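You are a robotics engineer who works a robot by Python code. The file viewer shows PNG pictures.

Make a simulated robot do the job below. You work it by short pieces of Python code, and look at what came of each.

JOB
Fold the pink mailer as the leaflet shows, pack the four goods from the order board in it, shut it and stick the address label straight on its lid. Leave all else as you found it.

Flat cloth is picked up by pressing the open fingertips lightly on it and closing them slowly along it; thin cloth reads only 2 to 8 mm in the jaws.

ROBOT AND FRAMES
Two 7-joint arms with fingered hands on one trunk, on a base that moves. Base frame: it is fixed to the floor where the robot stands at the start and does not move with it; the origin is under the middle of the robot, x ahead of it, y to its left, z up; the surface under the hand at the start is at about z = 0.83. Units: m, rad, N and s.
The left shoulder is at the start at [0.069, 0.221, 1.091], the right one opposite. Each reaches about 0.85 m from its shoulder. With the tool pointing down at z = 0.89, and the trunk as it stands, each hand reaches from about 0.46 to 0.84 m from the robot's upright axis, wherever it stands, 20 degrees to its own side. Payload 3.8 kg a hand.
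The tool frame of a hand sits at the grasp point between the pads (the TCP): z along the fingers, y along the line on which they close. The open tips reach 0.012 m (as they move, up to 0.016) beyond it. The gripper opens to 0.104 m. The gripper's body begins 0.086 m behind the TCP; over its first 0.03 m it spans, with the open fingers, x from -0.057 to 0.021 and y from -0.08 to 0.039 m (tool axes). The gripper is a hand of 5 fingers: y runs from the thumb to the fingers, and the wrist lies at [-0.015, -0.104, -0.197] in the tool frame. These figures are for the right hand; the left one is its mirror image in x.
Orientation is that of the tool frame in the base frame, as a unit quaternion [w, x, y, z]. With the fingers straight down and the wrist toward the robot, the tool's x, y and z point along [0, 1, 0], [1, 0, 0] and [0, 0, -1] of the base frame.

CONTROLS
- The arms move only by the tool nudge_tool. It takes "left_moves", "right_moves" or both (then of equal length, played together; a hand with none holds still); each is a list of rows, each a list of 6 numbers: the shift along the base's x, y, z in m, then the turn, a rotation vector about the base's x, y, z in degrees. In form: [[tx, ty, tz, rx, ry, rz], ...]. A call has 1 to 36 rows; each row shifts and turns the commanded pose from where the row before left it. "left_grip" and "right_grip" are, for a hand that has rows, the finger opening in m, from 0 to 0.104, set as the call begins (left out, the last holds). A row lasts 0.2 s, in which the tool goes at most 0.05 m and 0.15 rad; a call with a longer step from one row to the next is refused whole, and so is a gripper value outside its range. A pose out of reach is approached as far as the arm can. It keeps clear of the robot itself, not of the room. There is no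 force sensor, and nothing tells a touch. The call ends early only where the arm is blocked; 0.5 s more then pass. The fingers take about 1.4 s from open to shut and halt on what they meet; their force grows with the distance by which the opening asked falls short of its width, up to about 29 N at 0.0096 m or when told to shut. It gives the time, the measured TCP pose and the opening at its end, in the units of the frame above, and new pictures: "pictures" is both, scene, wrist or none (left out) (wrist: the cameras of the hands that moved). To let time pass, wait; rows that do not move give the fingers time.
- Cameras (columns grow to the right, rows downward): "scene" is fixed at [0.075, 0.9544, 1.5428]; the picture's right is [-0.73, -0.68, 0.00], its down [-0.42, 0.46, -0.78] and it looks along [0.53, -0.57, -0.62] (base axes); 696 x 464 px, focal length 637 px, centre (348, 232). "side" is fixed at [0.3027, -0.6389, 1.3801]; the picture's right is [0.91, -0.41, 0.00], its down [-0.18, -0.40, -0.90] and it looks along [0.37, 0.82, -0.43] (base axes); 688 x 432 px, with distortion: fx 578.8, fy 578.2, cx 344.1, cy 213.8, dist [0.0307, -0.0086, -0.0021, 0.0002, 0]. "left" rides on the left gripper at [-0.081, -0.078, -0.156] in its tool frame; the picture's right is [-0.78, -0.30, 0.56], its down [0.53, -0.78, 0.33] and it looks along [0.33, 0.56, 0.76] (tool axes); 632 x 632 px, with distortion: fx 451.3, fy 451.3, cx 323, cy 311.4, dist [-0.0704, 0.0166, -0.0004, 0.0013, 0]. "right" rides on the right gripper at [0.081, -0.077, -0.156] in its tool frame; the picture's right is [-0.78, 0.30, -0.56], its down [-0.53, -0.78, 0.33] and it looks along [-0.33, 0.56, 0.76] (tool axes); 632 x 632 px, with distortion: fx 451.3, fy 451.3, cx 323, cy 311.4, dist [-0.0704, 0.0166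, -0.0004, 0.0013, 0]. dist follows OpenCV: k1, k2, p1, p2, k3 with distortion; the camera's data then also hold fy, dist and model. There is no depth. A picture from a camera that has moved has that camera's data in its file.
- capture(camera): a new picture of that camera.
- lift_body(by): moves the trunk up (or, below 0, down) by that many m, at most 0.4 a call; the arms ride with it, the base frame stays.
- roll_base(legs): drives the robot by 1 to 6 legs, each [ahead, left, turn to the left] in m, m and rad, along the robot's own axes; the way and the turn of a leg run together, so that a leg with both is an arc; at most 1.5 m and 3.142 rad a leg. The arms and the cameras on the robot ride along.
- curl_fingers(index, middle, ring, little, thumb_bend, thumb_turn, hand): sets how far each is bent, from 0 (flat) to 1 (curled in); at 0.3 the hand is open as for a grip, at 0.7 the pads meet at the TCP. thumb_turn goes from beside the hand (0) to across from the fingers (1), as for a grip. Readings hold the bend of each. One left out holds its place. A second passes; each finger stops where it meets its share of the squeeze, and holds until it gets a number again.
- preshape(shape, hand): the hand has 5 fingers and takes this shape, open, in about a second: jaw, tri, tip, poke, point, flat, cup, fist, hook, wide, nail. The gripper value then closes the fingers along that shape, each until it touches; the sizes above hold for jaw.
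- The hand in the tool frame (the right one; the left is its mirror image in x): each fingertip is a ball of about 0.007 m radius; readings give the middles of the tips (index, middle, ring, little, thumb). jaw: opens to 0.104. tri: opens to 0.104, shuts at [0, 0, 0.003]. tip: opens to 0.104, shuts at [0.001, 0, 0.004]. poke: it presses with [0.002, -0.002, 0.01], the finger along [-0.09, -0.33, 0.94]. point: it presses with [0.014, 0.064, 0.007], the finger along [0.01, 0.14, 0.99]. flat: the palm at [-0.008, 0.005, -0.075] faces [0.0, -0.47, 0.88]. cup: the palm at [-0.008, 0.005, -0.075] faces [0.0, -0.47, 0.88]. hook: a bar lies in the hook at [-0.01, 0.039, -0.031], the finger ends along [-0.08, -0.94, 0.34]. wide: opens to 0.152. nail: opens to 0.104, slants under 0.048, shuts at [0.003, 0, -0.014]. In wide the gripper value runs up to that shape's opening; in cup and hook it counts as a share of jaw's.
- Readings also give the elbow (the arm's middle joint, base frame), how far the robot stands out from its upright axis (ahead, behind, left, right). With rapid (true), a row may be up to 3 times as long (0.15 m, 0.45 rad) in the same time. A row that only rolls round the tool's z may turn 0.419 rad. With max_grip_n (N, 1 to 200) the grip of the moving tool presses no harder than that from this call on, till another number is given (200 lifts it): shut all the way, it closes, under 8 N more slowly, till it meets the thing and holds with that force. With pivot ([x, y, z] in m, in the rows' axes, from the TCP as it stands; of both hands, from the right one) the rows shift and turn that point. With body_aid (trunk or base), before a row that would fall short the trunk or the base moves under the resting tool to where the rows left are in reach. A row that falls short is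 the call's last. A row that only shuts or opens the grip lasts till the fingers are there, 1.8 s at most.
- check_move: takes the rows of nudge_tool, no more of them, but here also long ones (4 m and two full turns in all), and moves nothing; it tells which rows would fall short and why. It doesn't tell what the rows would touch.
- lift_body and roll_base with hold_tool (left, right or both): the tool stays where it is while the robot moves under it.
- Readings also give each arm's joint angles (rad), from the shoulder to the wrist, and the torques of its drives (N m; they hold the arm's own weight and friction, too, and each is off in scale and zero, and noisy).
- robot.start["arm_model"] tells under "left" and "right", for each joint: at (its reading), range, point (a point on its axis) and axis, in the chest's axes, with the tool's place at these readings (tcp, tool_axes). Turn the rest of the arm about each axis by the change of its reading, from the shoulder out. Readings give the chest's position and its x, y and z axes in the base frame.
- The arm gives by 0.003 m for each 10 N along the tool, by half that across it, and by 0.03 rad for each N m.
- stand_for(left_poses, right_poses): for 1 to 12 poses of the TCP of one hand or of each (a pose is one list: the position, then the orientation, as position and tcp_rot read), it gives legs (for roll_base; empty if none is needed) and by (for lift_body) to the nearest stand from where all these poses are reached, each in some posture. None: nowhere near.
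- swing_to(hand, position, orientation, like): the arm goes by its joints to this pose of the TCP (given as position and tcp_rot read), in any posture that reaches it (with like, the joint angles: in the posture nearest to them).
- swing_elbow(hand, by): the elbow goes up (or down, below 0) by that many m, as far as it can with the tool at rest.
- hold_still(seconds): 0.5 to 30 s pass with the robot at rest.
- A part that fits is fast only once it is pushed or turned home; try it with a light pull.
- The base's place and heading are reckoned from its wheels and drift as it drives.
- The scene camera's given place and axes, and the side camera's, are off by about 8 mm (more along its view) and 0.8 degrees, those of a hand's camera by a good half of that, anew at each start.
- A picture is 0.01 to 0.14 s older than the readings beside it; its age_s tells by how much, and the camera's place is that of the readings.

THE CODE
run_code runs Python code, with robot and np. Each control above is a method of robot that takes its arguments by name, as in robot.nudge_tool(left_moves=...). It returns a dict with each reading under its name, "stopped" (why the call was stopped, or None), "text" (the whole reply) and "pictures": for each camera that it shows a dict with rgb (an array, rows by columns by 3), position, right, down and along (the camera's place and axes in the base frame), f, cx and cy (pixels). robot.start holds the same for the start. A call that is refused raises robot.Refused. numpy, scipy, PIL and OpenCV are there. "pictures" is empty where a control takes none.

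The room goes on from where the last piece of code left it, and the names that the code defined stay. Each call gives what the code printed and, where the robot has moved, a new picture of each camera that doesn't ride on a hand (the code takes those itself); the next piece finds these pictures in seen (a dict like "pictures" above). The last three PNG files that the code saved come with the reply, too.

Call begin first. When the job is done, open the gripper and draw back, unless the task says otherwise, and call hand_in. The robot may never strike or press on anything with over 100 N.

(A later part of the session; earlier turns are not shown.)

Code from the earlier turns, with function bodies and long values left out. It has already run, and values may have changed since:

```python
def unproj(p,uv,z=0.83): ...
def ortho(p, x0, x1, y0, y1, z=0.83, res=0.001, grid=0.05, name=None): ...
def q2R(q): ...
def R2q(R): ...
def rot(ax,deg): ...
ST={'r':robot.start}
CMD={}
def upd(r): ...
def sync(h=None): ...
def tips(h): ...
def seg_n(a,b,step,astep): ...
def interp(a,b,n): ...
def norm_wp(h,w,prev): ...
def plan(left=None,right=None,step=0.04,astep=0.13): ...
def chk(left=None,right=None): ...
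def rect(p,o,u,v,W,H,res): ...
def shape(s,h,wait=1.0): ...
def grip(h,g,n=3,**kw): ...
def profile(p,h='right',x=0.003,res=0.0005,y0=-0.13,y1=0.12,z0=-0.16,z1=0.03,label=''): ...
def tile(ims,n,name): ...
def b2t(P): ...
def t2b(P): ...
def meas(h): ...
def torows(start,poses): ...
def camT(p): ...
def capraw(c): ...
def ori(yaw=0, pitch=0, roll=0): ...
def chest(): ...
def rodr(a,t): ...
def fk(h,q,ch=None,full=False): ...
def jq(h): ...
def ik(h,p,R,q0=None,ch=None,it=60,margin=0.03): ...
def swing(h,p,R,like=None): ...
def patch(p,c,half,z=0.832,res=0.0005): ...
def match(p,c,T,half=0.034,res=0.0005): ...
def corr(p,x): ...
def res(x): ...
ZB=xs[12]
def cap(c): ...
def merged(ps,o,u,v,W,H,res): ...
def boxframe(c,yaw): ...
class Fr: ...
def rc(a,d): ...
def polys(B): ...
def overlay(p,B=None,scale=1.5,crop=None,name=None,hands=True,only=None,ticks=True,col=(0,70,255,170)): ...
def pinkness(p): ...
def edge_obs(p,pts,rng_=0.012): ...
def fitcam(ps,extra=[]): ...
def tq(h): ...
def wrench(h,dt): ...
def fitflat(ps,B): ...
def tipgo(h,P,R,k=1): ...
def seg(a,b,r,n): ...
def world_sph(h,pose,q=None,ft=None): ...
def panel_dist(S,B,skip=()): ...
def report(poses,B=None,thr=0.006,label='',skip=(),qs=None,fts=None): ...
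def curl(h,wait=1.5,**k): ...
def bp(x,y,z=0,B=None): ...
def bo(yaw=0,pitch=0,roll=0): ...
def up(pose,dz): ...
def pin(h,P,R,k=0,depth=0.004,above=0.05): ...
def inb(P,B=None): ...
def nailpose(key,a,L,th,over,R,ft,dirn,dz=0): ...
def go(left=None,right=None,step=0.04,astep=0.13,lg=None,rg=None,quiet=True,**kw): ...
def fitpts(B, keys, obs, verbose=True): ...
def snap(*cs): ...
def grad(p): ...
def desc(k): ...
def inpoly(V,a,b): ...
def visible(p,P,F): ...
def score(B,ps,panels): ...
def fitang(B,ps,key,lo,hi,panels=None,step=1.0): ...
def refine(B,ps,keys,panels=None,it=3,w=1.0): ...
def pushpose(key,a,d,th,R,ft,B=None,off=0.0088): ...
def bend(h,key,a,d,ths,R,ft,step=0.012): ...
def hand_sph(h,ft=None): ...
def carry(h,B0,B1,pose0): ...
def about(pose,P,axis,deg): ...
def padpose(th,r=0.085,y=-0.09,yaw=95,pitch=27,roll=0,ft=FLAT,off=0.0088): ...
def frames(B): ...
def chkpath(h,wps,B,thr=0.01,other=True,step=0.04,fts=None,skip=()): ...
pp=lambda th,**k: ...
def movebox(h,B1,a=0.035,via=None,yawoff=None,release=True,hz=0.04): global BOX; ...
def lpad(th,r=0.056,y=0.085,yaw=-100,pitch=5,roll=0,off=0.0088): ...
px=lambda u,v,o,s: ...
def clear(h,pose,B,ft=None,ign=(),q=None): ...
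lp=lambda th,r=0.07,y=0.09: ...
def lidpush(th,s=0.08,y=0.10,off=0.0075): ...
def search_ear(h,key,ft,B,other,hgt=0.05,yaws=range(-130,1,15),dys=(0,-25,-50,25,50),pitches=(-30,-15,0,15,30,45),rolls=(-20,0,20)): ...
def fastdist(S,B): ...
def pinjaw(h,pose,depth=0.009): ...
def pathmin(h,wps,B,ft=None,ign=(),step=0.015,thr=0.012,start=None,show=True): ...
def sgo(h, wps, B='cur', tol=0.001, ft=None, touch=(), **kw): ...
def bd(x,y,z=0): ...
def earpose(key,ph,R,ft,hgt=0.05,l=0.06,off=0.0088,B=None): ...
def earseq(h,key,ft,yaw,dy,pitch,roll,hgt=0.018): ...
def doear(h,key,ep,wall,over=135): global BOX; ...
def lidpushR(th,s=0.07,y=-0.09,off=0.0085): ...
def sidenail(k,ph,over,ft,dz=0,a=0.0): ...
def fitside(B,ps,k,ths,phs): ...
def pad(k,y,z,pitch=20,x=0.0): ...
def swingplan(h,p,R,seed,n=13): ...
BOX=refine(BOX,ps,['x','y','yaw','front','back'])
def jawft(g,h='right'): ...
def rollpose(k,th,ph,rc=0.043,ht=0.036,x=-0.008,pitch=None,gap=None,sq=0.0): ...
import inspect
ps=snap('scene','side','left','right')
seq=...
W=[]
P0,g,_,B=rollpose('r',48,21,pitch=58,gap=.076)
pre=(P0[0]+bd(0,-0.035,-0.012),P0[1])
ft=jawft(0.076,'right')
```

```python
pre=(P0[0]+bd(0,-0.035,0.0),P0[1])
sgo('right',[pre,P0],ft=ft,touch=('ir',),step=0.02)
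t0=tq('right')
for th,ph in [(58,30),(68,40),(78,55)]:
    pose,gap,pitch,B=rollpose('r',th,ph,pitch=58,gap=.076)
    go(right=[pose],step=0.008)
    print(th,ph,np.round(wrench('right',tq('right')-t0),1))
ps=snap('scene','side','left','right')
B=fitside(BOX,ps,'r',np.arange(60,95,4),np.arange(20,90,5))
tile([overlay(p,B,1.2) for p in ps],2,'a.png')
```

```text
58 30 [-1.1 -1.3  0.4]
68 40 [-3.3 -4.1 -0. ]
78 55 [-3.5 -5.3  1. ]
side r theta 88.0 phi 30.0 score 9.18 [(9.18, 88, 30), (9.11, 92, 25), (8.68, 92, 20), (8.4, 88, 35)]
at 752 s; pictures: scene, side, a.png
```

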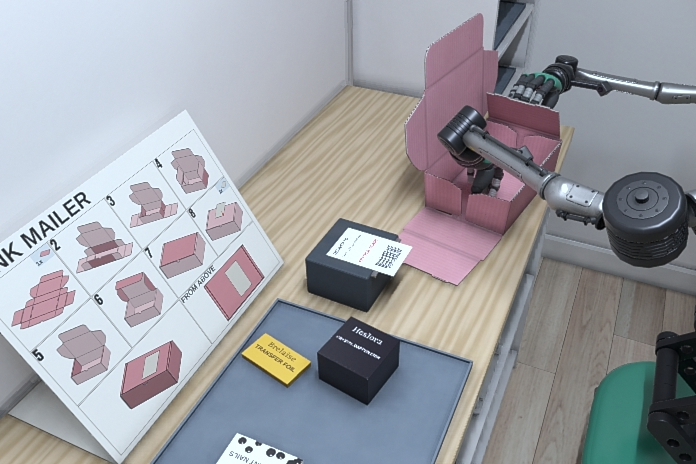

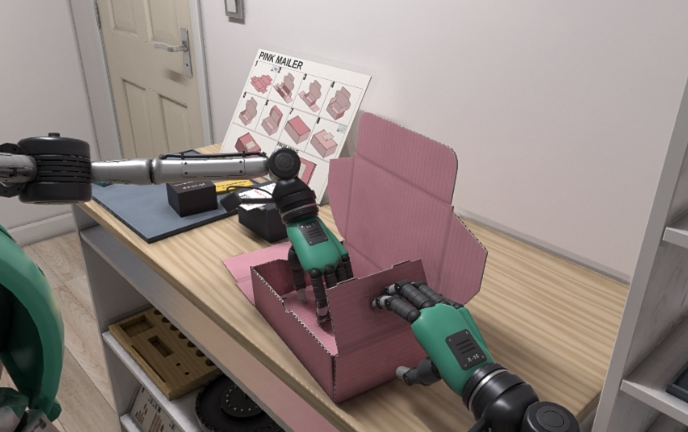

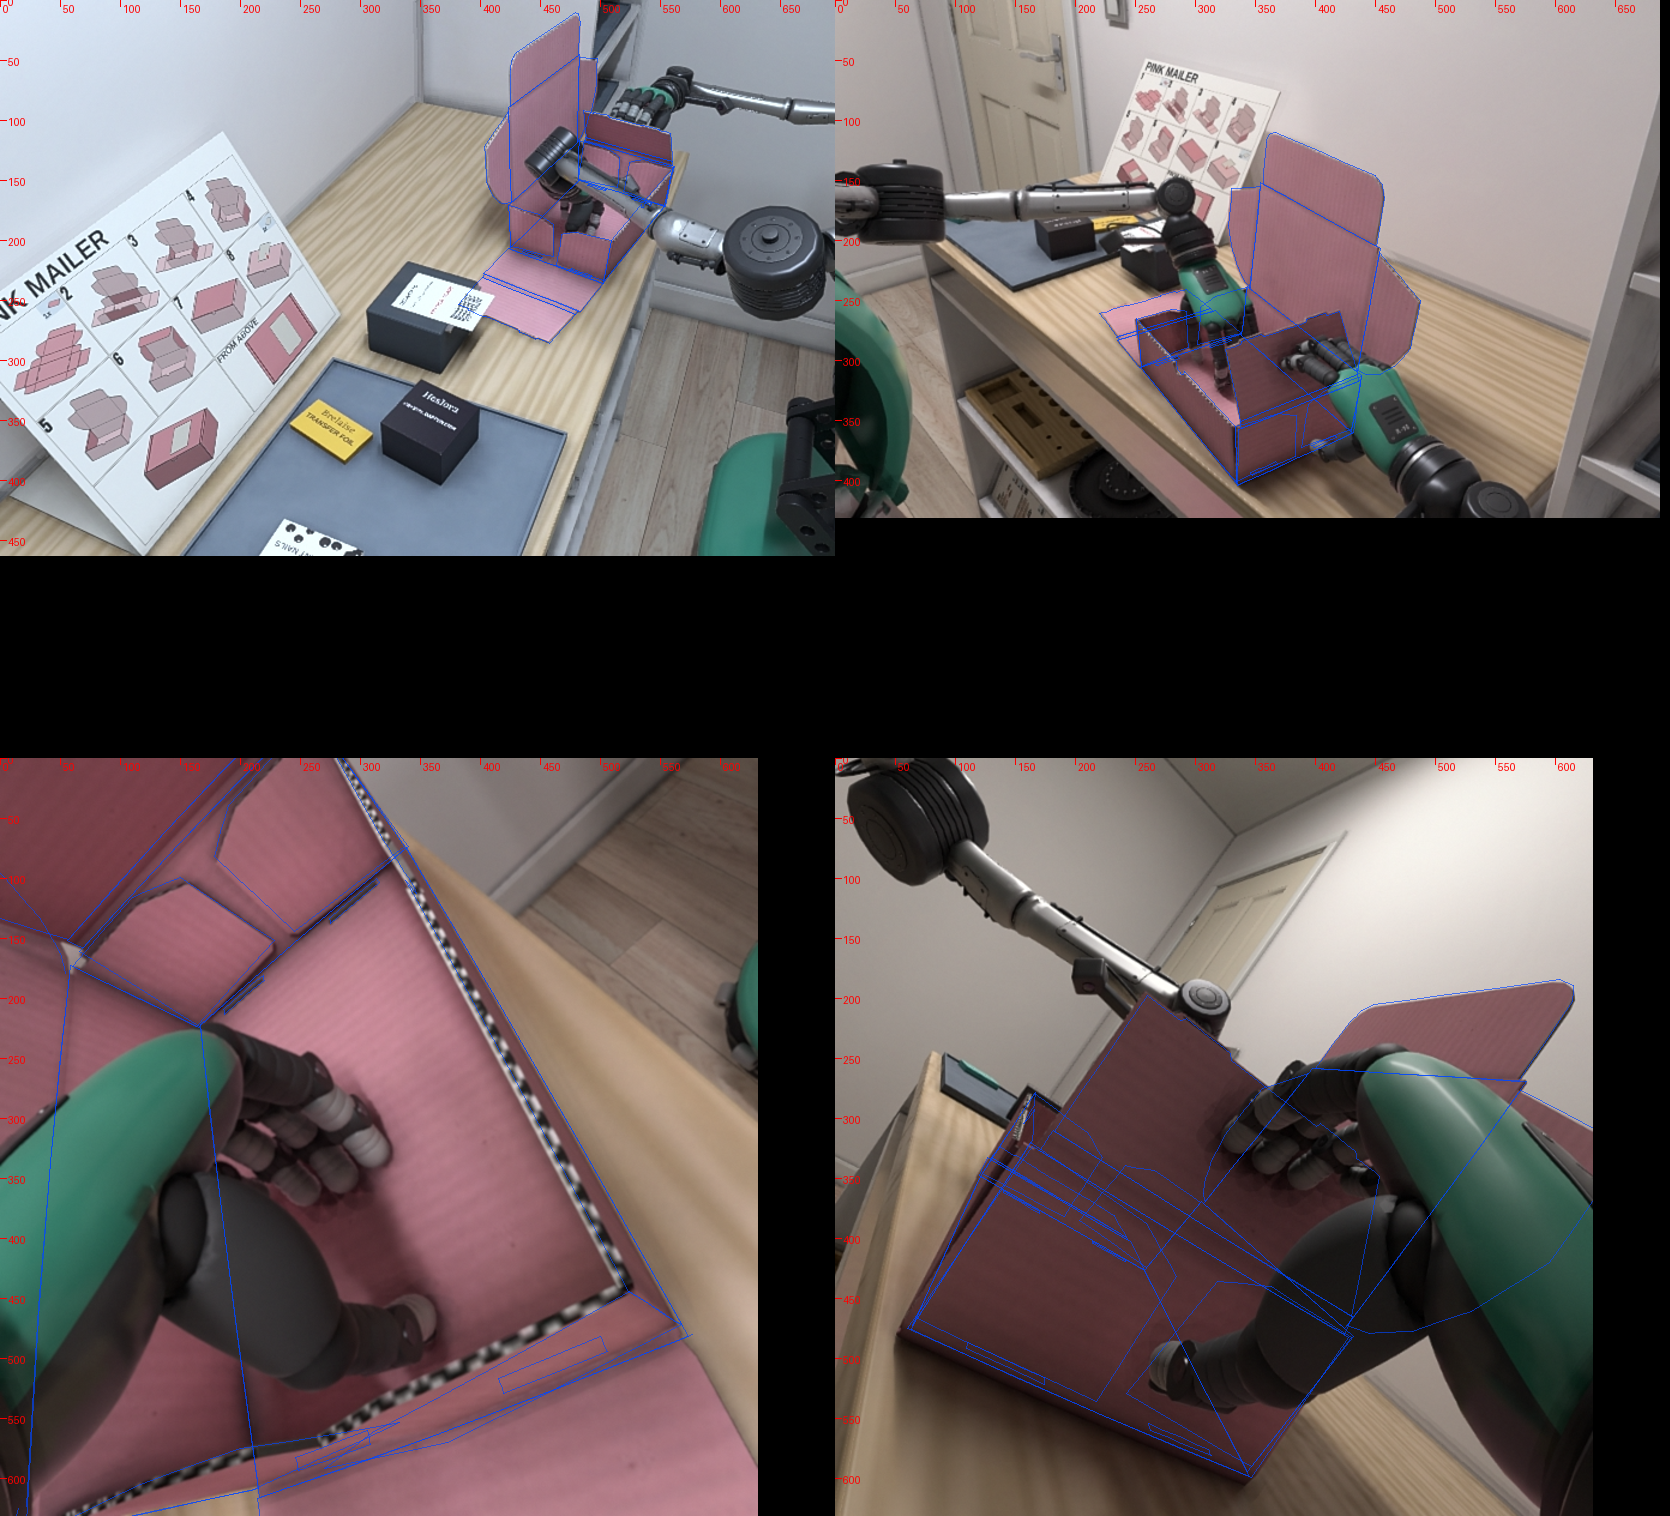

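```python
def rollstep(k,th,ph,pitch=None,gap=None,sq=0.0,t0=None,**kw):
    h='left' if k=='l' else 'right'
    pose,g,pi,B=rollpose(k,th,ph,pitch=pitch,gap=gap,sq=sq,**kw)
    go(**{h:[pose],('lg' if k=='l' else 'rg'):g},step=0.006,astep=0.05)
    T=tips(h)
    print(th,ph,'gap %.4f/%.4f'%(g,ST['r'][h+'_finger_gap']),'F',np.round(wrench(h,tq(h)-t0),1),'tips',np.round(inb(T[1]),4),np.round(inb(T[4]),4))
    return B
rollstep('r',88,50,pitch=58,gap=0.076,t0=t0)
for ph in (65,78,90): B=rollstep('r',88,ph,t0=t0)
ps=snap('scene','side','left','right')
B=fitside(BOX,ps,'r',np.arange(76,97,4),np.arange(60,120,5))
tile([overlay(p,B,1.2) for p in ps],2,'a.png')
```

```text
88 50 gap 0.0760/0.0764 F [-3.9 -6.8  0.1] tips [ 0.0033 -0.0985  0.1234] [-0.0071 -0.1478  0.0447]
88 65 gap 0.0742/0.0733 F [-3.5 -8.3  1.3] tips [ 0.0035 -0.0887  0.1137] [-0.0072 -0.136   0.0372]
88 78 gap 0.0701/0.0707 F [-5.  -7.7  2.6] tips [ 0.0046 -0.0831  0.1057] [-0.0066 -0.1366  0.0379]
88 90 gap 0.0655/0.0666 F [-5.7 -6.9  3.2] tips [ 0.0015 -0.0781  0.0972] [-0.0087 -0.1344  0.0376]
side r theta 92.0 phi 76.7 score 8.04 [(6.91, 92, 75), (6.33, 92, 70), (6.28, 92, 60), (6.01, 96, 65)]
at 757 s; pictures: scene, side, a.png
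```

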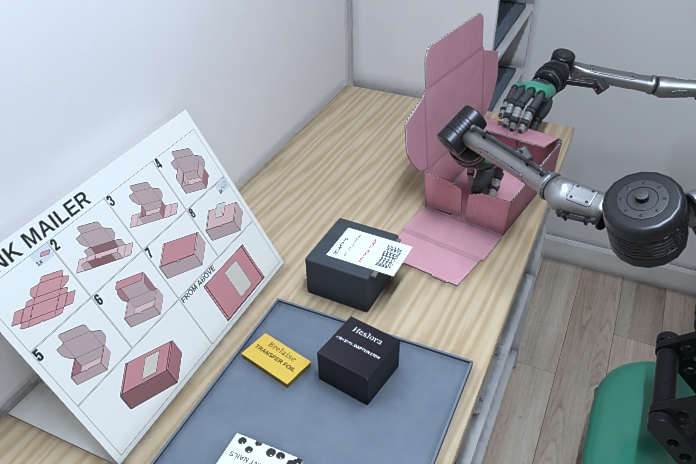

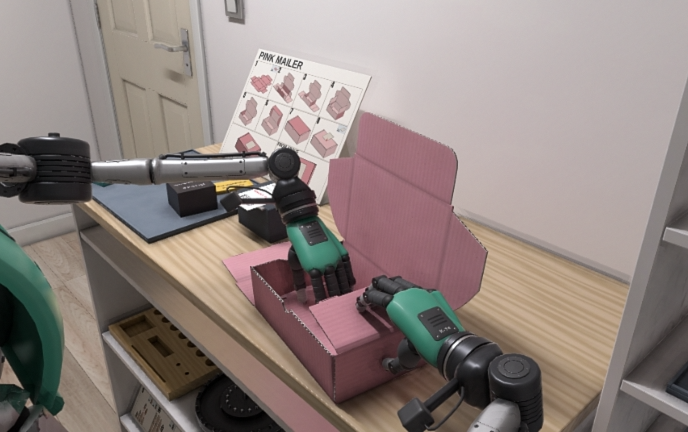

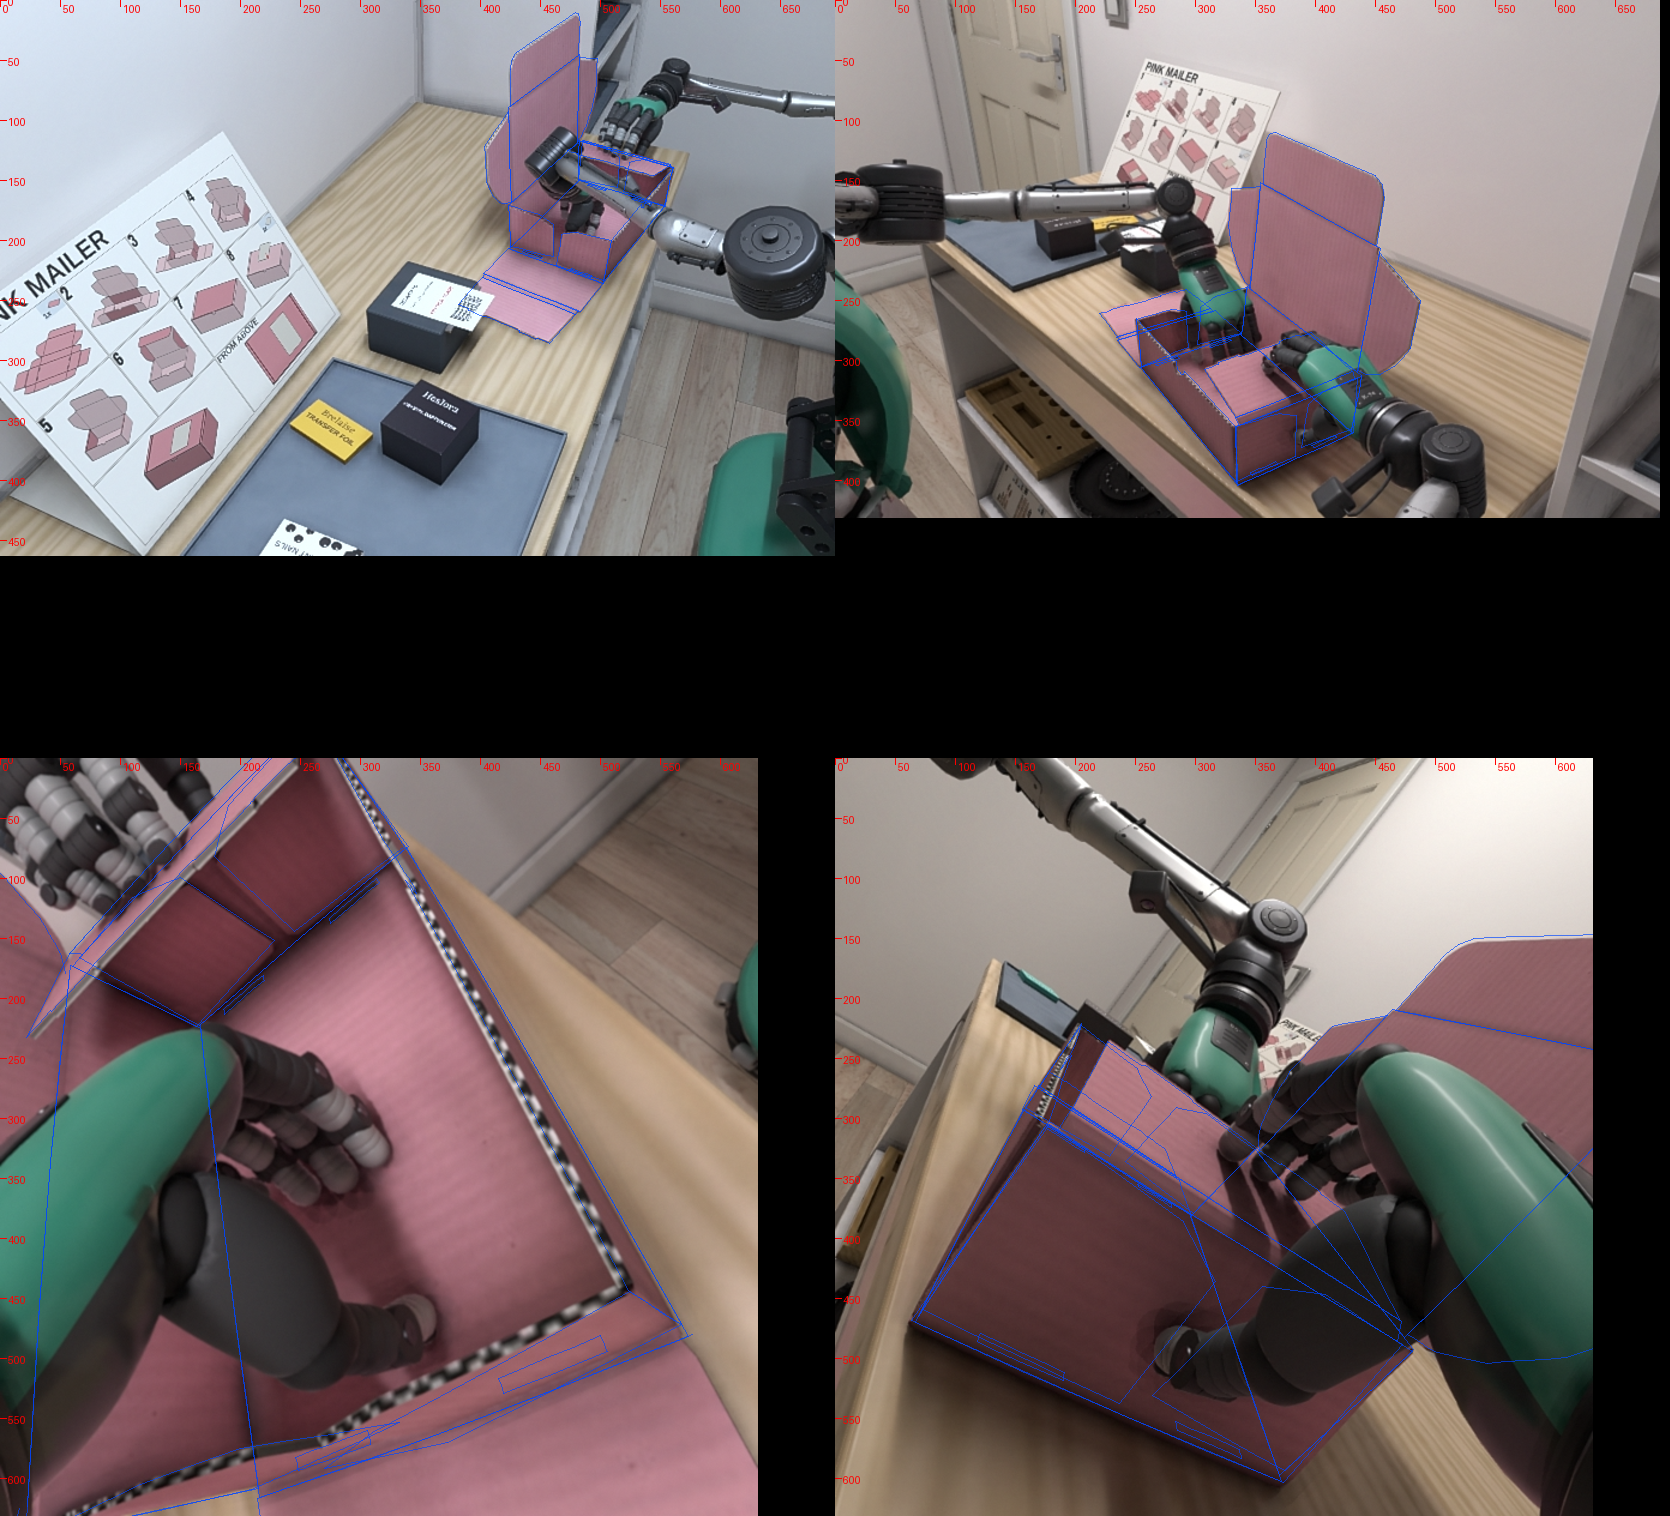

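```python
for ph in (100,110,120,130,140): B=rollstep('r',88,ph,t0=t0)
ps=snap('scene','side','left','right')
B=fitside(BOX,ps,'r',np.arange(76,97,4),np.arange(100,160,5))
tile([overlay(p,B,1.2) for p in ps],2,'a.png')
```

```text
88 100 gap 0.0611/0.0623 F [-5.  -4.5  2.7] tips [ 0.0046 -0.076   0.0877] [-0.0064 -0.135   0.0379]
88 110 gap 0.0561/0.0531 F [-6.2 -5.6  2.4] tips [ 0.0022 -0.0775  0.0793] [-0.0079 -0.1329  0.0405]
88 120 gap 0.0507/0.0484 F [-6.8 -5.   3.4] tips [ 0.0022 -0.0784  0.07  ] [-0.0084 -0.1339  0.0375]
88 130 gap 0.0449/0.0428 F [-7.2 -5.6  1.4] tips [ 0.0033 -0.0819  0.0619] [-0.0066 -0.134   0.0387]
88 140 gap 0.0387/0.0392 F [-7.9 -5.2  1.9] tips [ 0.0035 -0.0851  0.0547] [-0.0078 -0.1344  0.0398]
side r theta 89.3 phi 146.7 score 5.69 [(5.14, 88, 150), (4.88, 88, 135), (4.7, 88, 130), (4.69, 88, 155)]
at 761 s; pictures: scene, side, a.png
```

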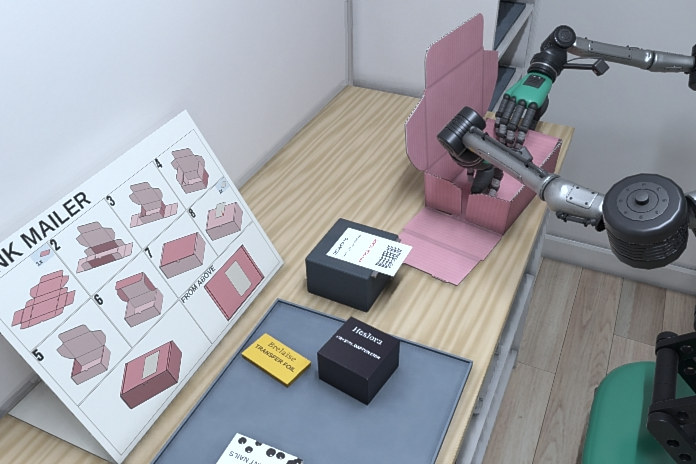

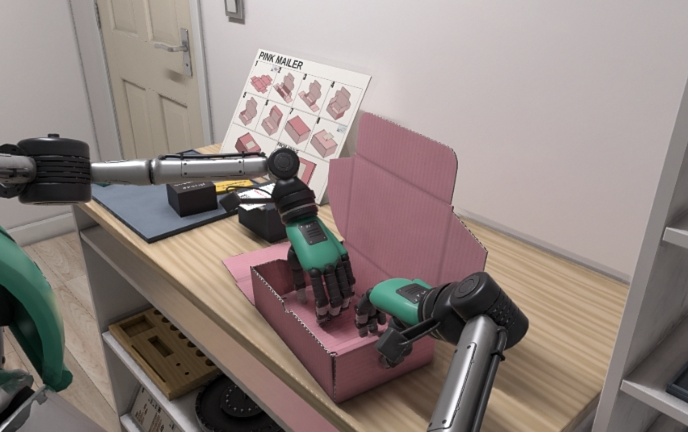

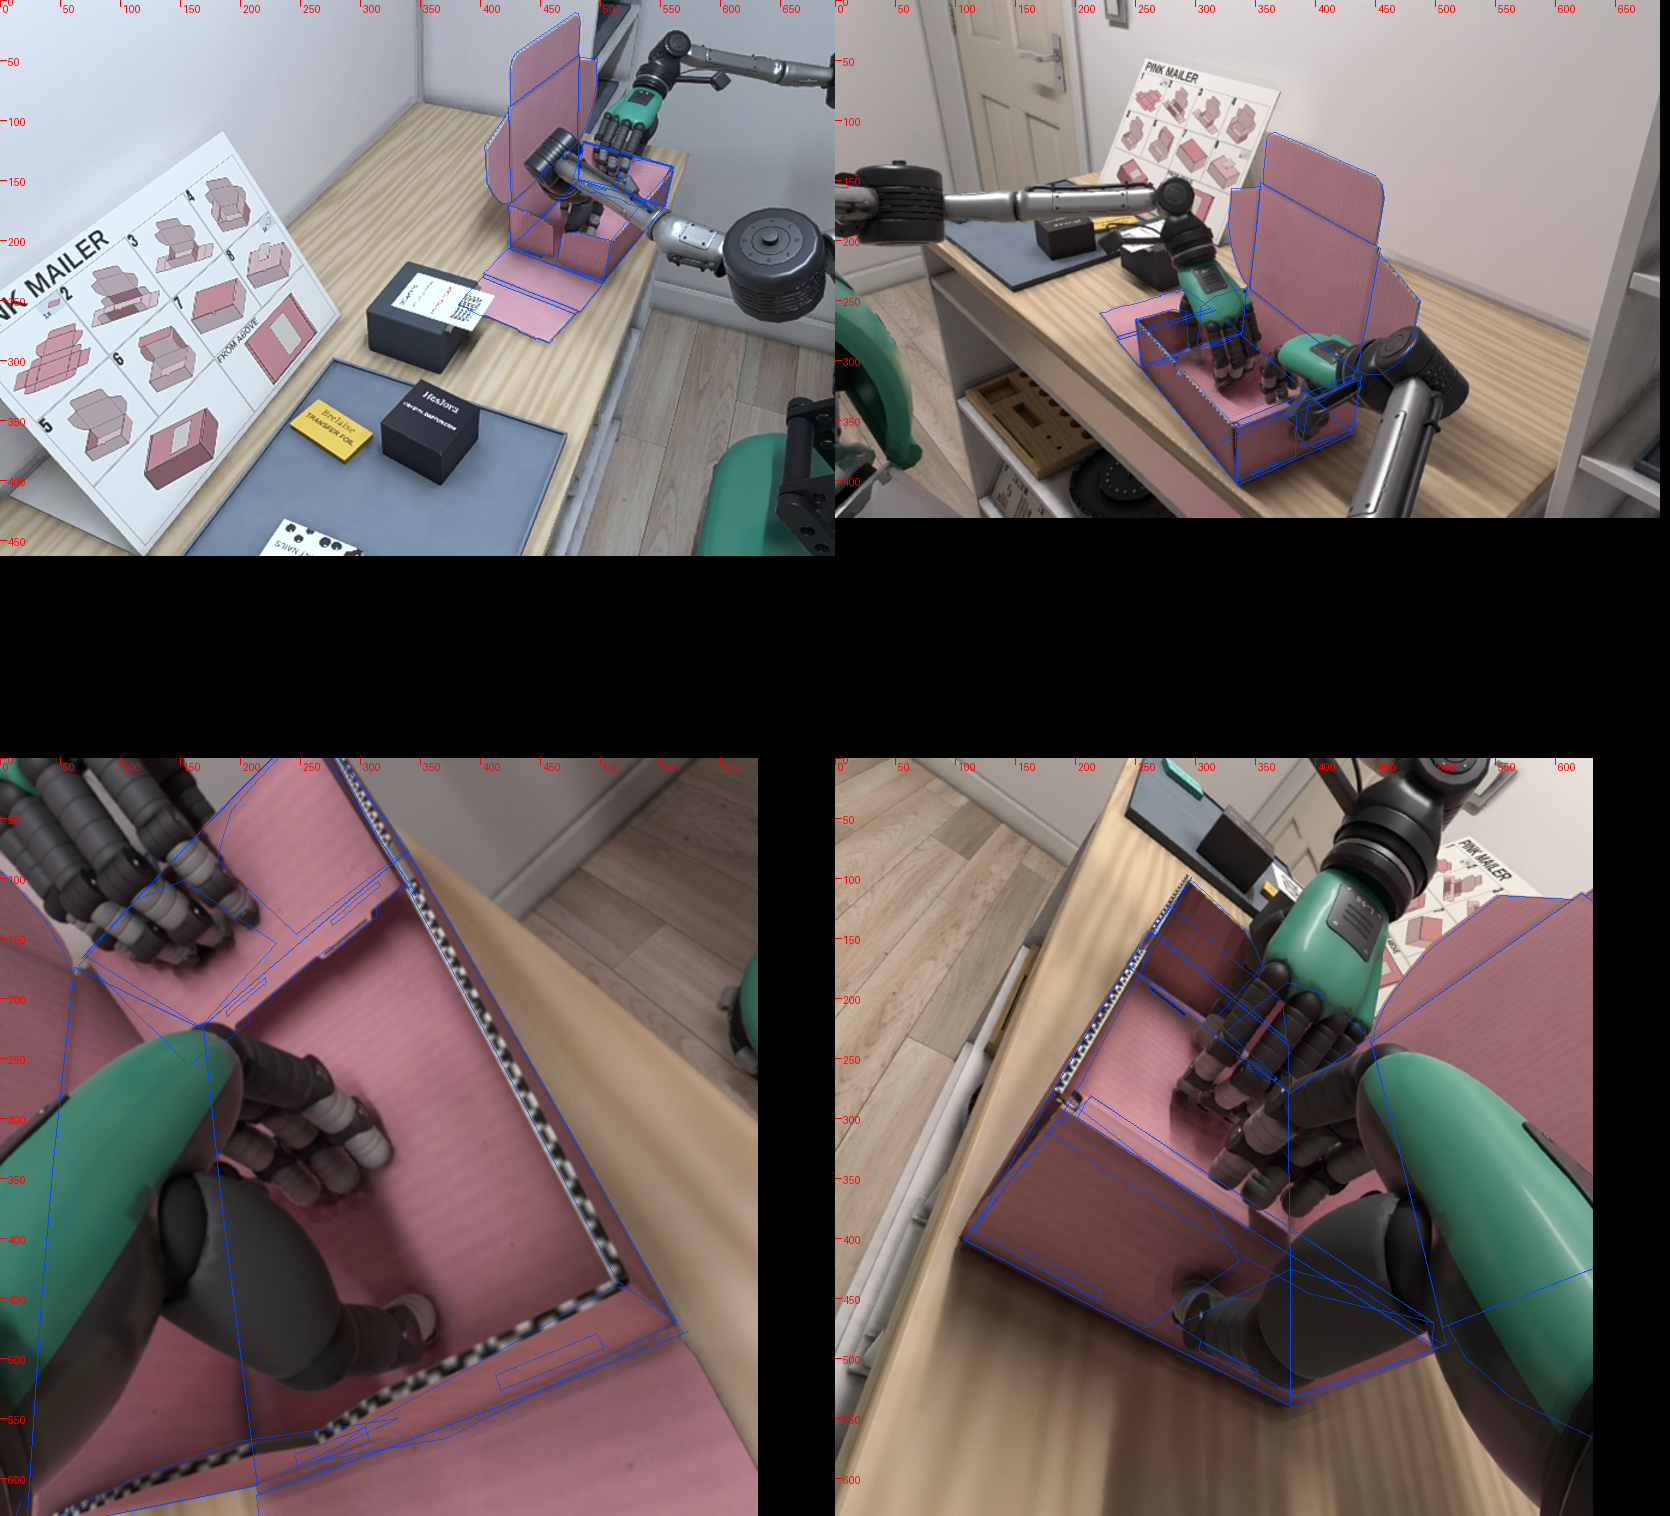

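```python
for ph in (150,160,168,175): B=rollstep('r',89,ph,t0=t0)
ps=snap('scene','side','left','right')
B=fitside(BOX,ps,'r',np.arange(76,97,4),np.arange(150,190,5))
tile([overlay(ps[2],None,3,crop=(50,0,400,300)),overlay(ps[2],B,3,crop=(50,0,400,300)),overlay(ps[3],B,1.5),overlay(ps[0],B,4,crop=(400,70,640,280))],2,'a.png')
```

```text
89 150 gap 0.0321/0.0343 F [-10.9  -8.7   2.6] tips [ 0.0037 -0.0889  0.0483] [-0.0063 -0.1324  0.0391]
89 160 gap 0.0253/0.0257 F [-10.8 -10.5   1.4] tips [ 0.003  -0.099   0.0446] [-0.007  -0.1316  0.0409]
89 168 gap 0.0196/0.0218 F [-12.2  -8.1   4.4] tips [ 0.0033 -0.0998  0.0421] [-0.0077 -0.1324  0.041 ]
89 175 gap 0.0146/0.0188 F [-10.8  -5.7   6.5] tips [ 0.0031 -0.101   0.0405] [-0.0077 -0.1325  0.0425]
side r theta 90.7 phi 150.0 score 5.45 [(4.61, 92, 150), (4.46, 92, 155), (4.29, 92, 160), (4.24, 92, 185)]
at 765 s; pictures: scene, side
```

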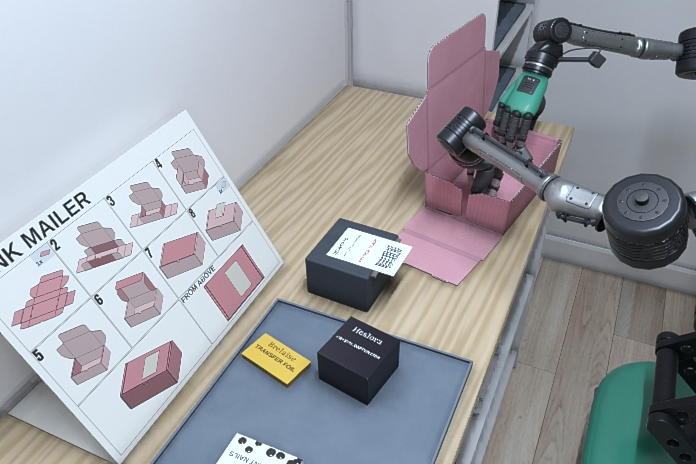

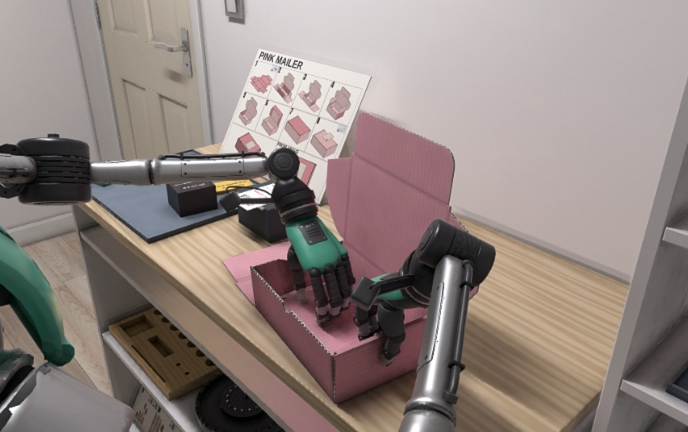

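View a.png

```text
The path a.png is not an absolute path, it should start with `/`. Maybe you meant /a.png?
```

```python
import os; print(os.getcwd())
overlay(ps[2],None,3,crop=(50,0,400,300),name='b.png'); overlay(ps[3],B,1.5,name='c.png')
```

```text
/workdir/runs/start0
at 765 s; pictures: b.png, c.png
```

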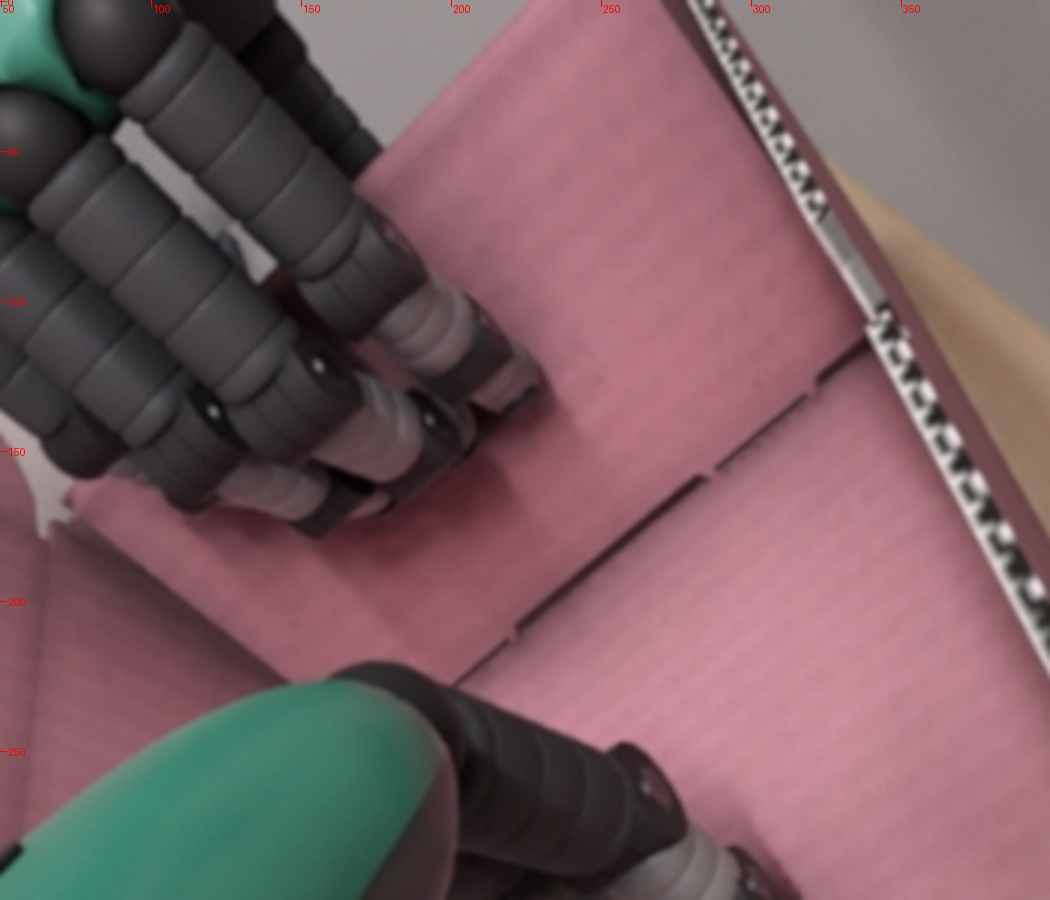

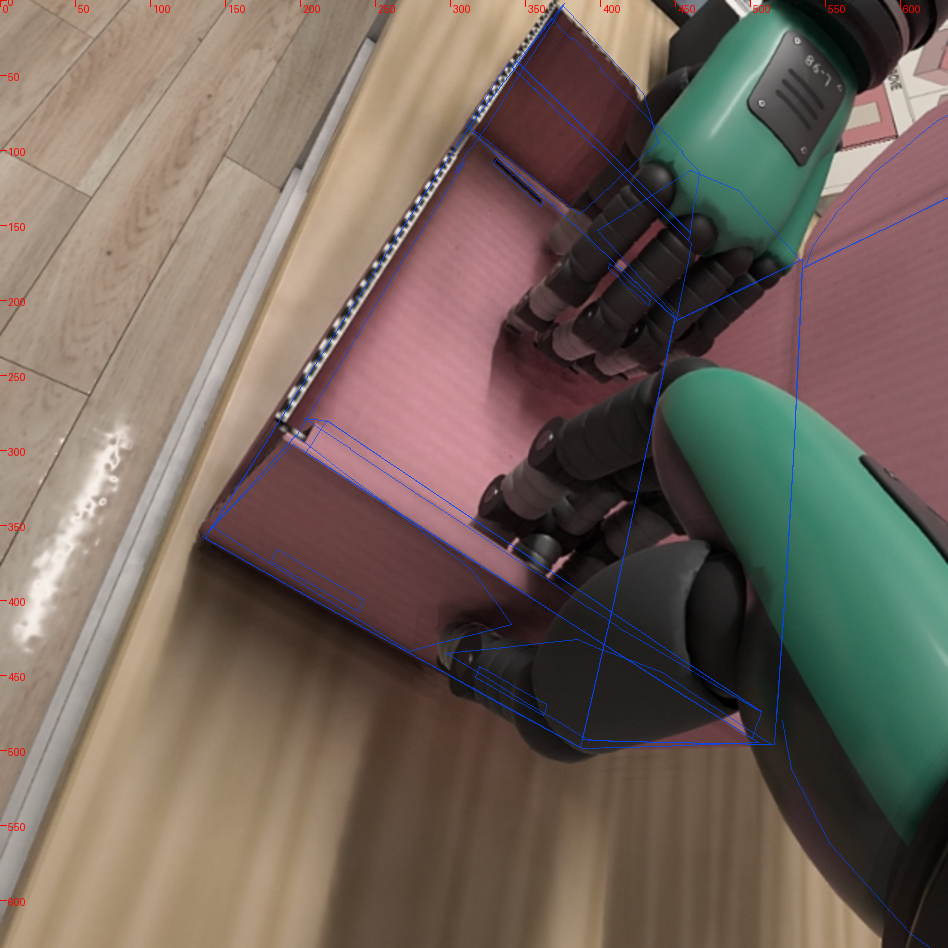

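```python
for uv in [(287,159),(319,132),(220,214)]:
    print(np.round(inb(unproj(ps[2],uv,ZB)),4))
```

```text
[[-0.0272 -0.094   0.    ]]
[[-0.0526 -0.0947  0.    ]]
[[ 0.0313 -0.0942  0.    ]]
at 765 s; pictures: none, as the robot has not moved
```

```python
def status(h,t0):
    T=tips(h); print('gap %.4f'%ST['r'][h+'_finger_gap'],'F',np.round(wrench(h,tq(h)-t0),1),'tips',np.round(inb(T[0]),4),np.round(inb(T[1]),4),np.round(inb(T[4]),4))
p,R=CMD['right']
go(right=[(p+bd(0,-0.002,0.003),R)],rg=0.011,step=0.001); status('right',t0)
pl=snap('left')[0]; overlay(pl,None,3,crop=(50,0,400,300),name='b.png')
```

```text
right at [ 0.5152 -0.1162  0.8804] err mm [1.5 4.7 2. ] rot err [ 0.5 -0.4  0.1] gap 0.0164
gap 0.0164 F [-9.5 -1.9  1.8] tips [-0.0138 -0.1014  0.0416] [ 0.0037 -0.1011  0.0422] [-0.0069 -0.1314  0.0438]
at 766 s; pictures: scene, side, b.png
```

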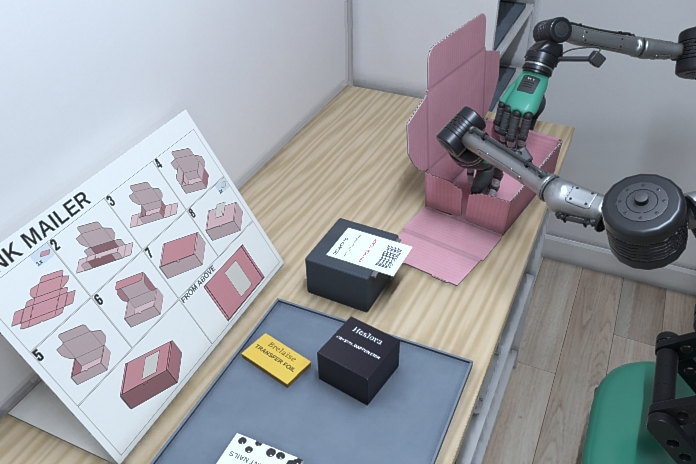

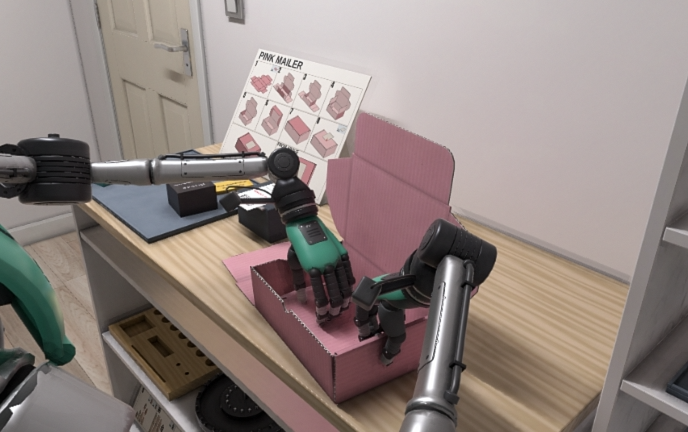

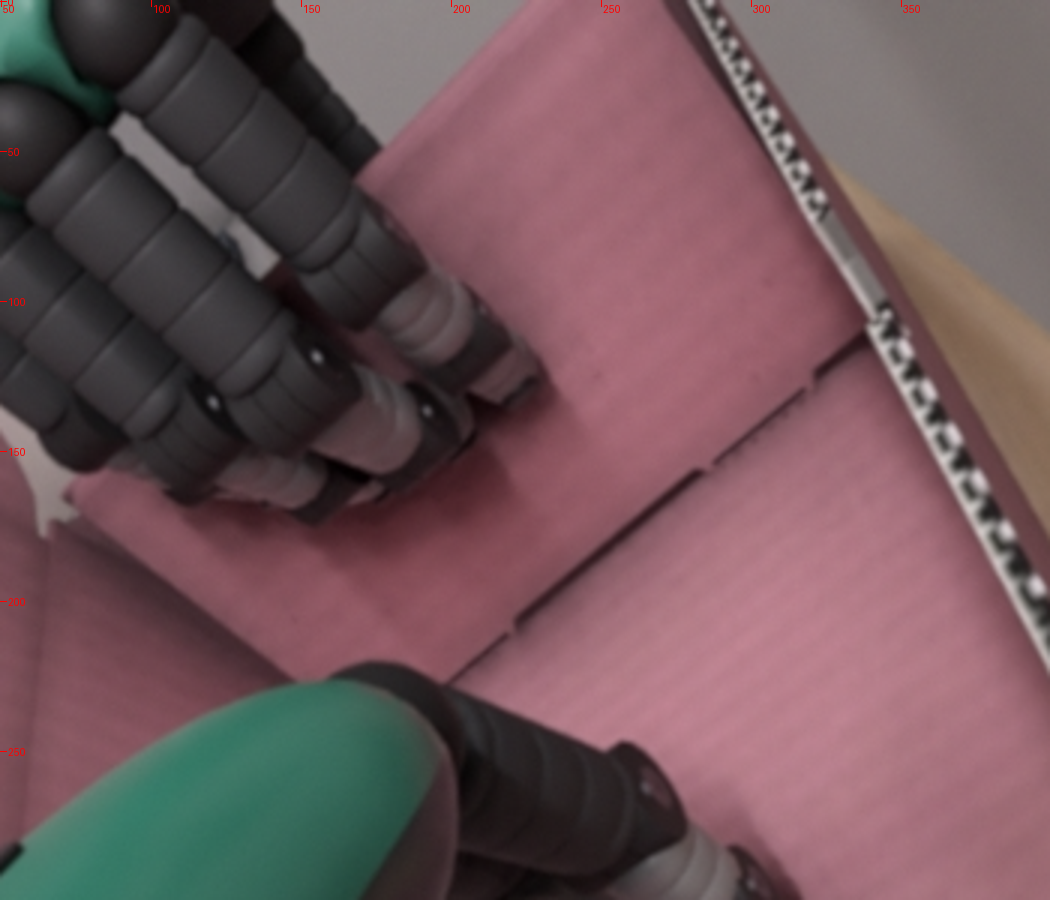

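```python
grip('right',0.003,4); status('right',t0)
pl=snap('left')[0]; overlay(pl,None,3,crop=(50,0,400,300),name='b.png')
```

```text
gap 0.0143 F [-9.6 -2.8  2.1] tips [-0.014  -0.1025  0.0419] [ 0.0037 -0.1014  0.0424] [-0.0063 -0.1301  0.0434]
at 768 s; pictures: scene, side, b.png
```

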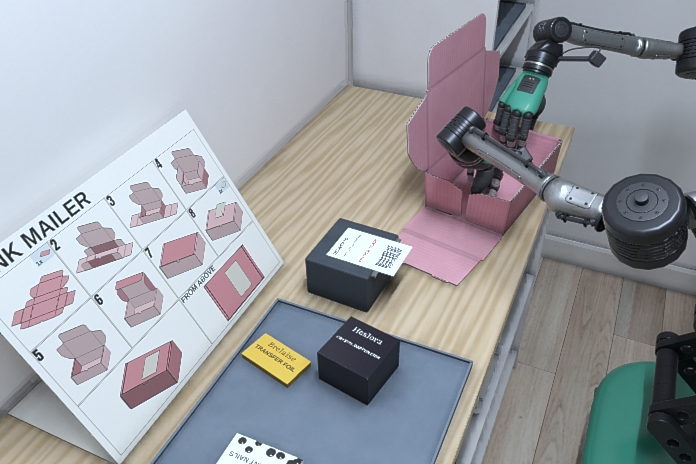

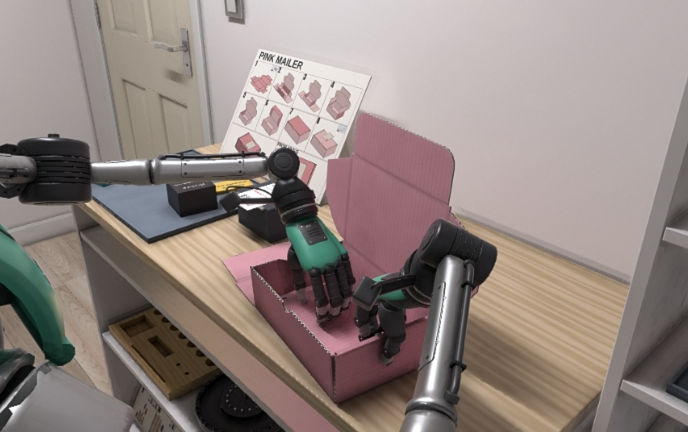

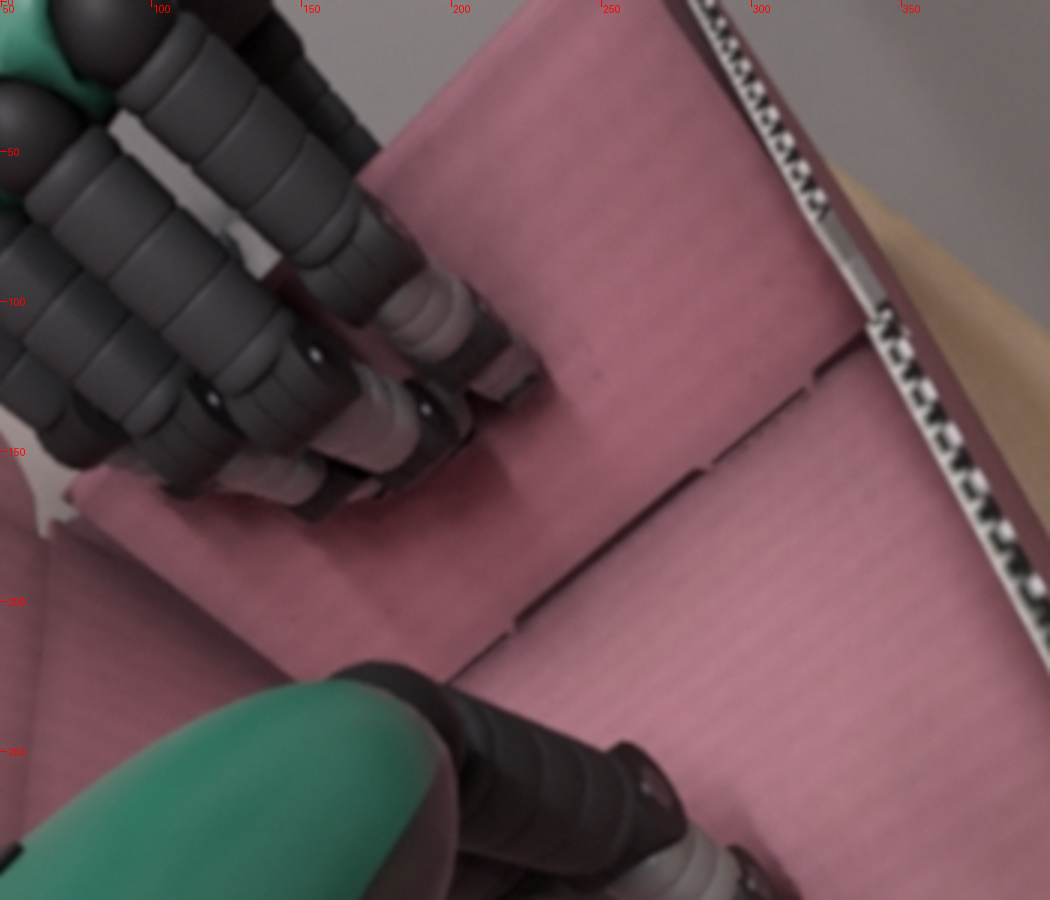

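```python
ps=snap('scene','side','left','right')
overlay(ps[3],None,6,crop=(150,240,320,400),name='b.png')
overlay(ps[1],None,8,crop=(300,300,440,410),name='c.png')
overlay(ps[2],None,6,crop=(30,110,180,250),name='d.png')
```

```text
at 768 s; pictures: b.png, c.png, d.png
```

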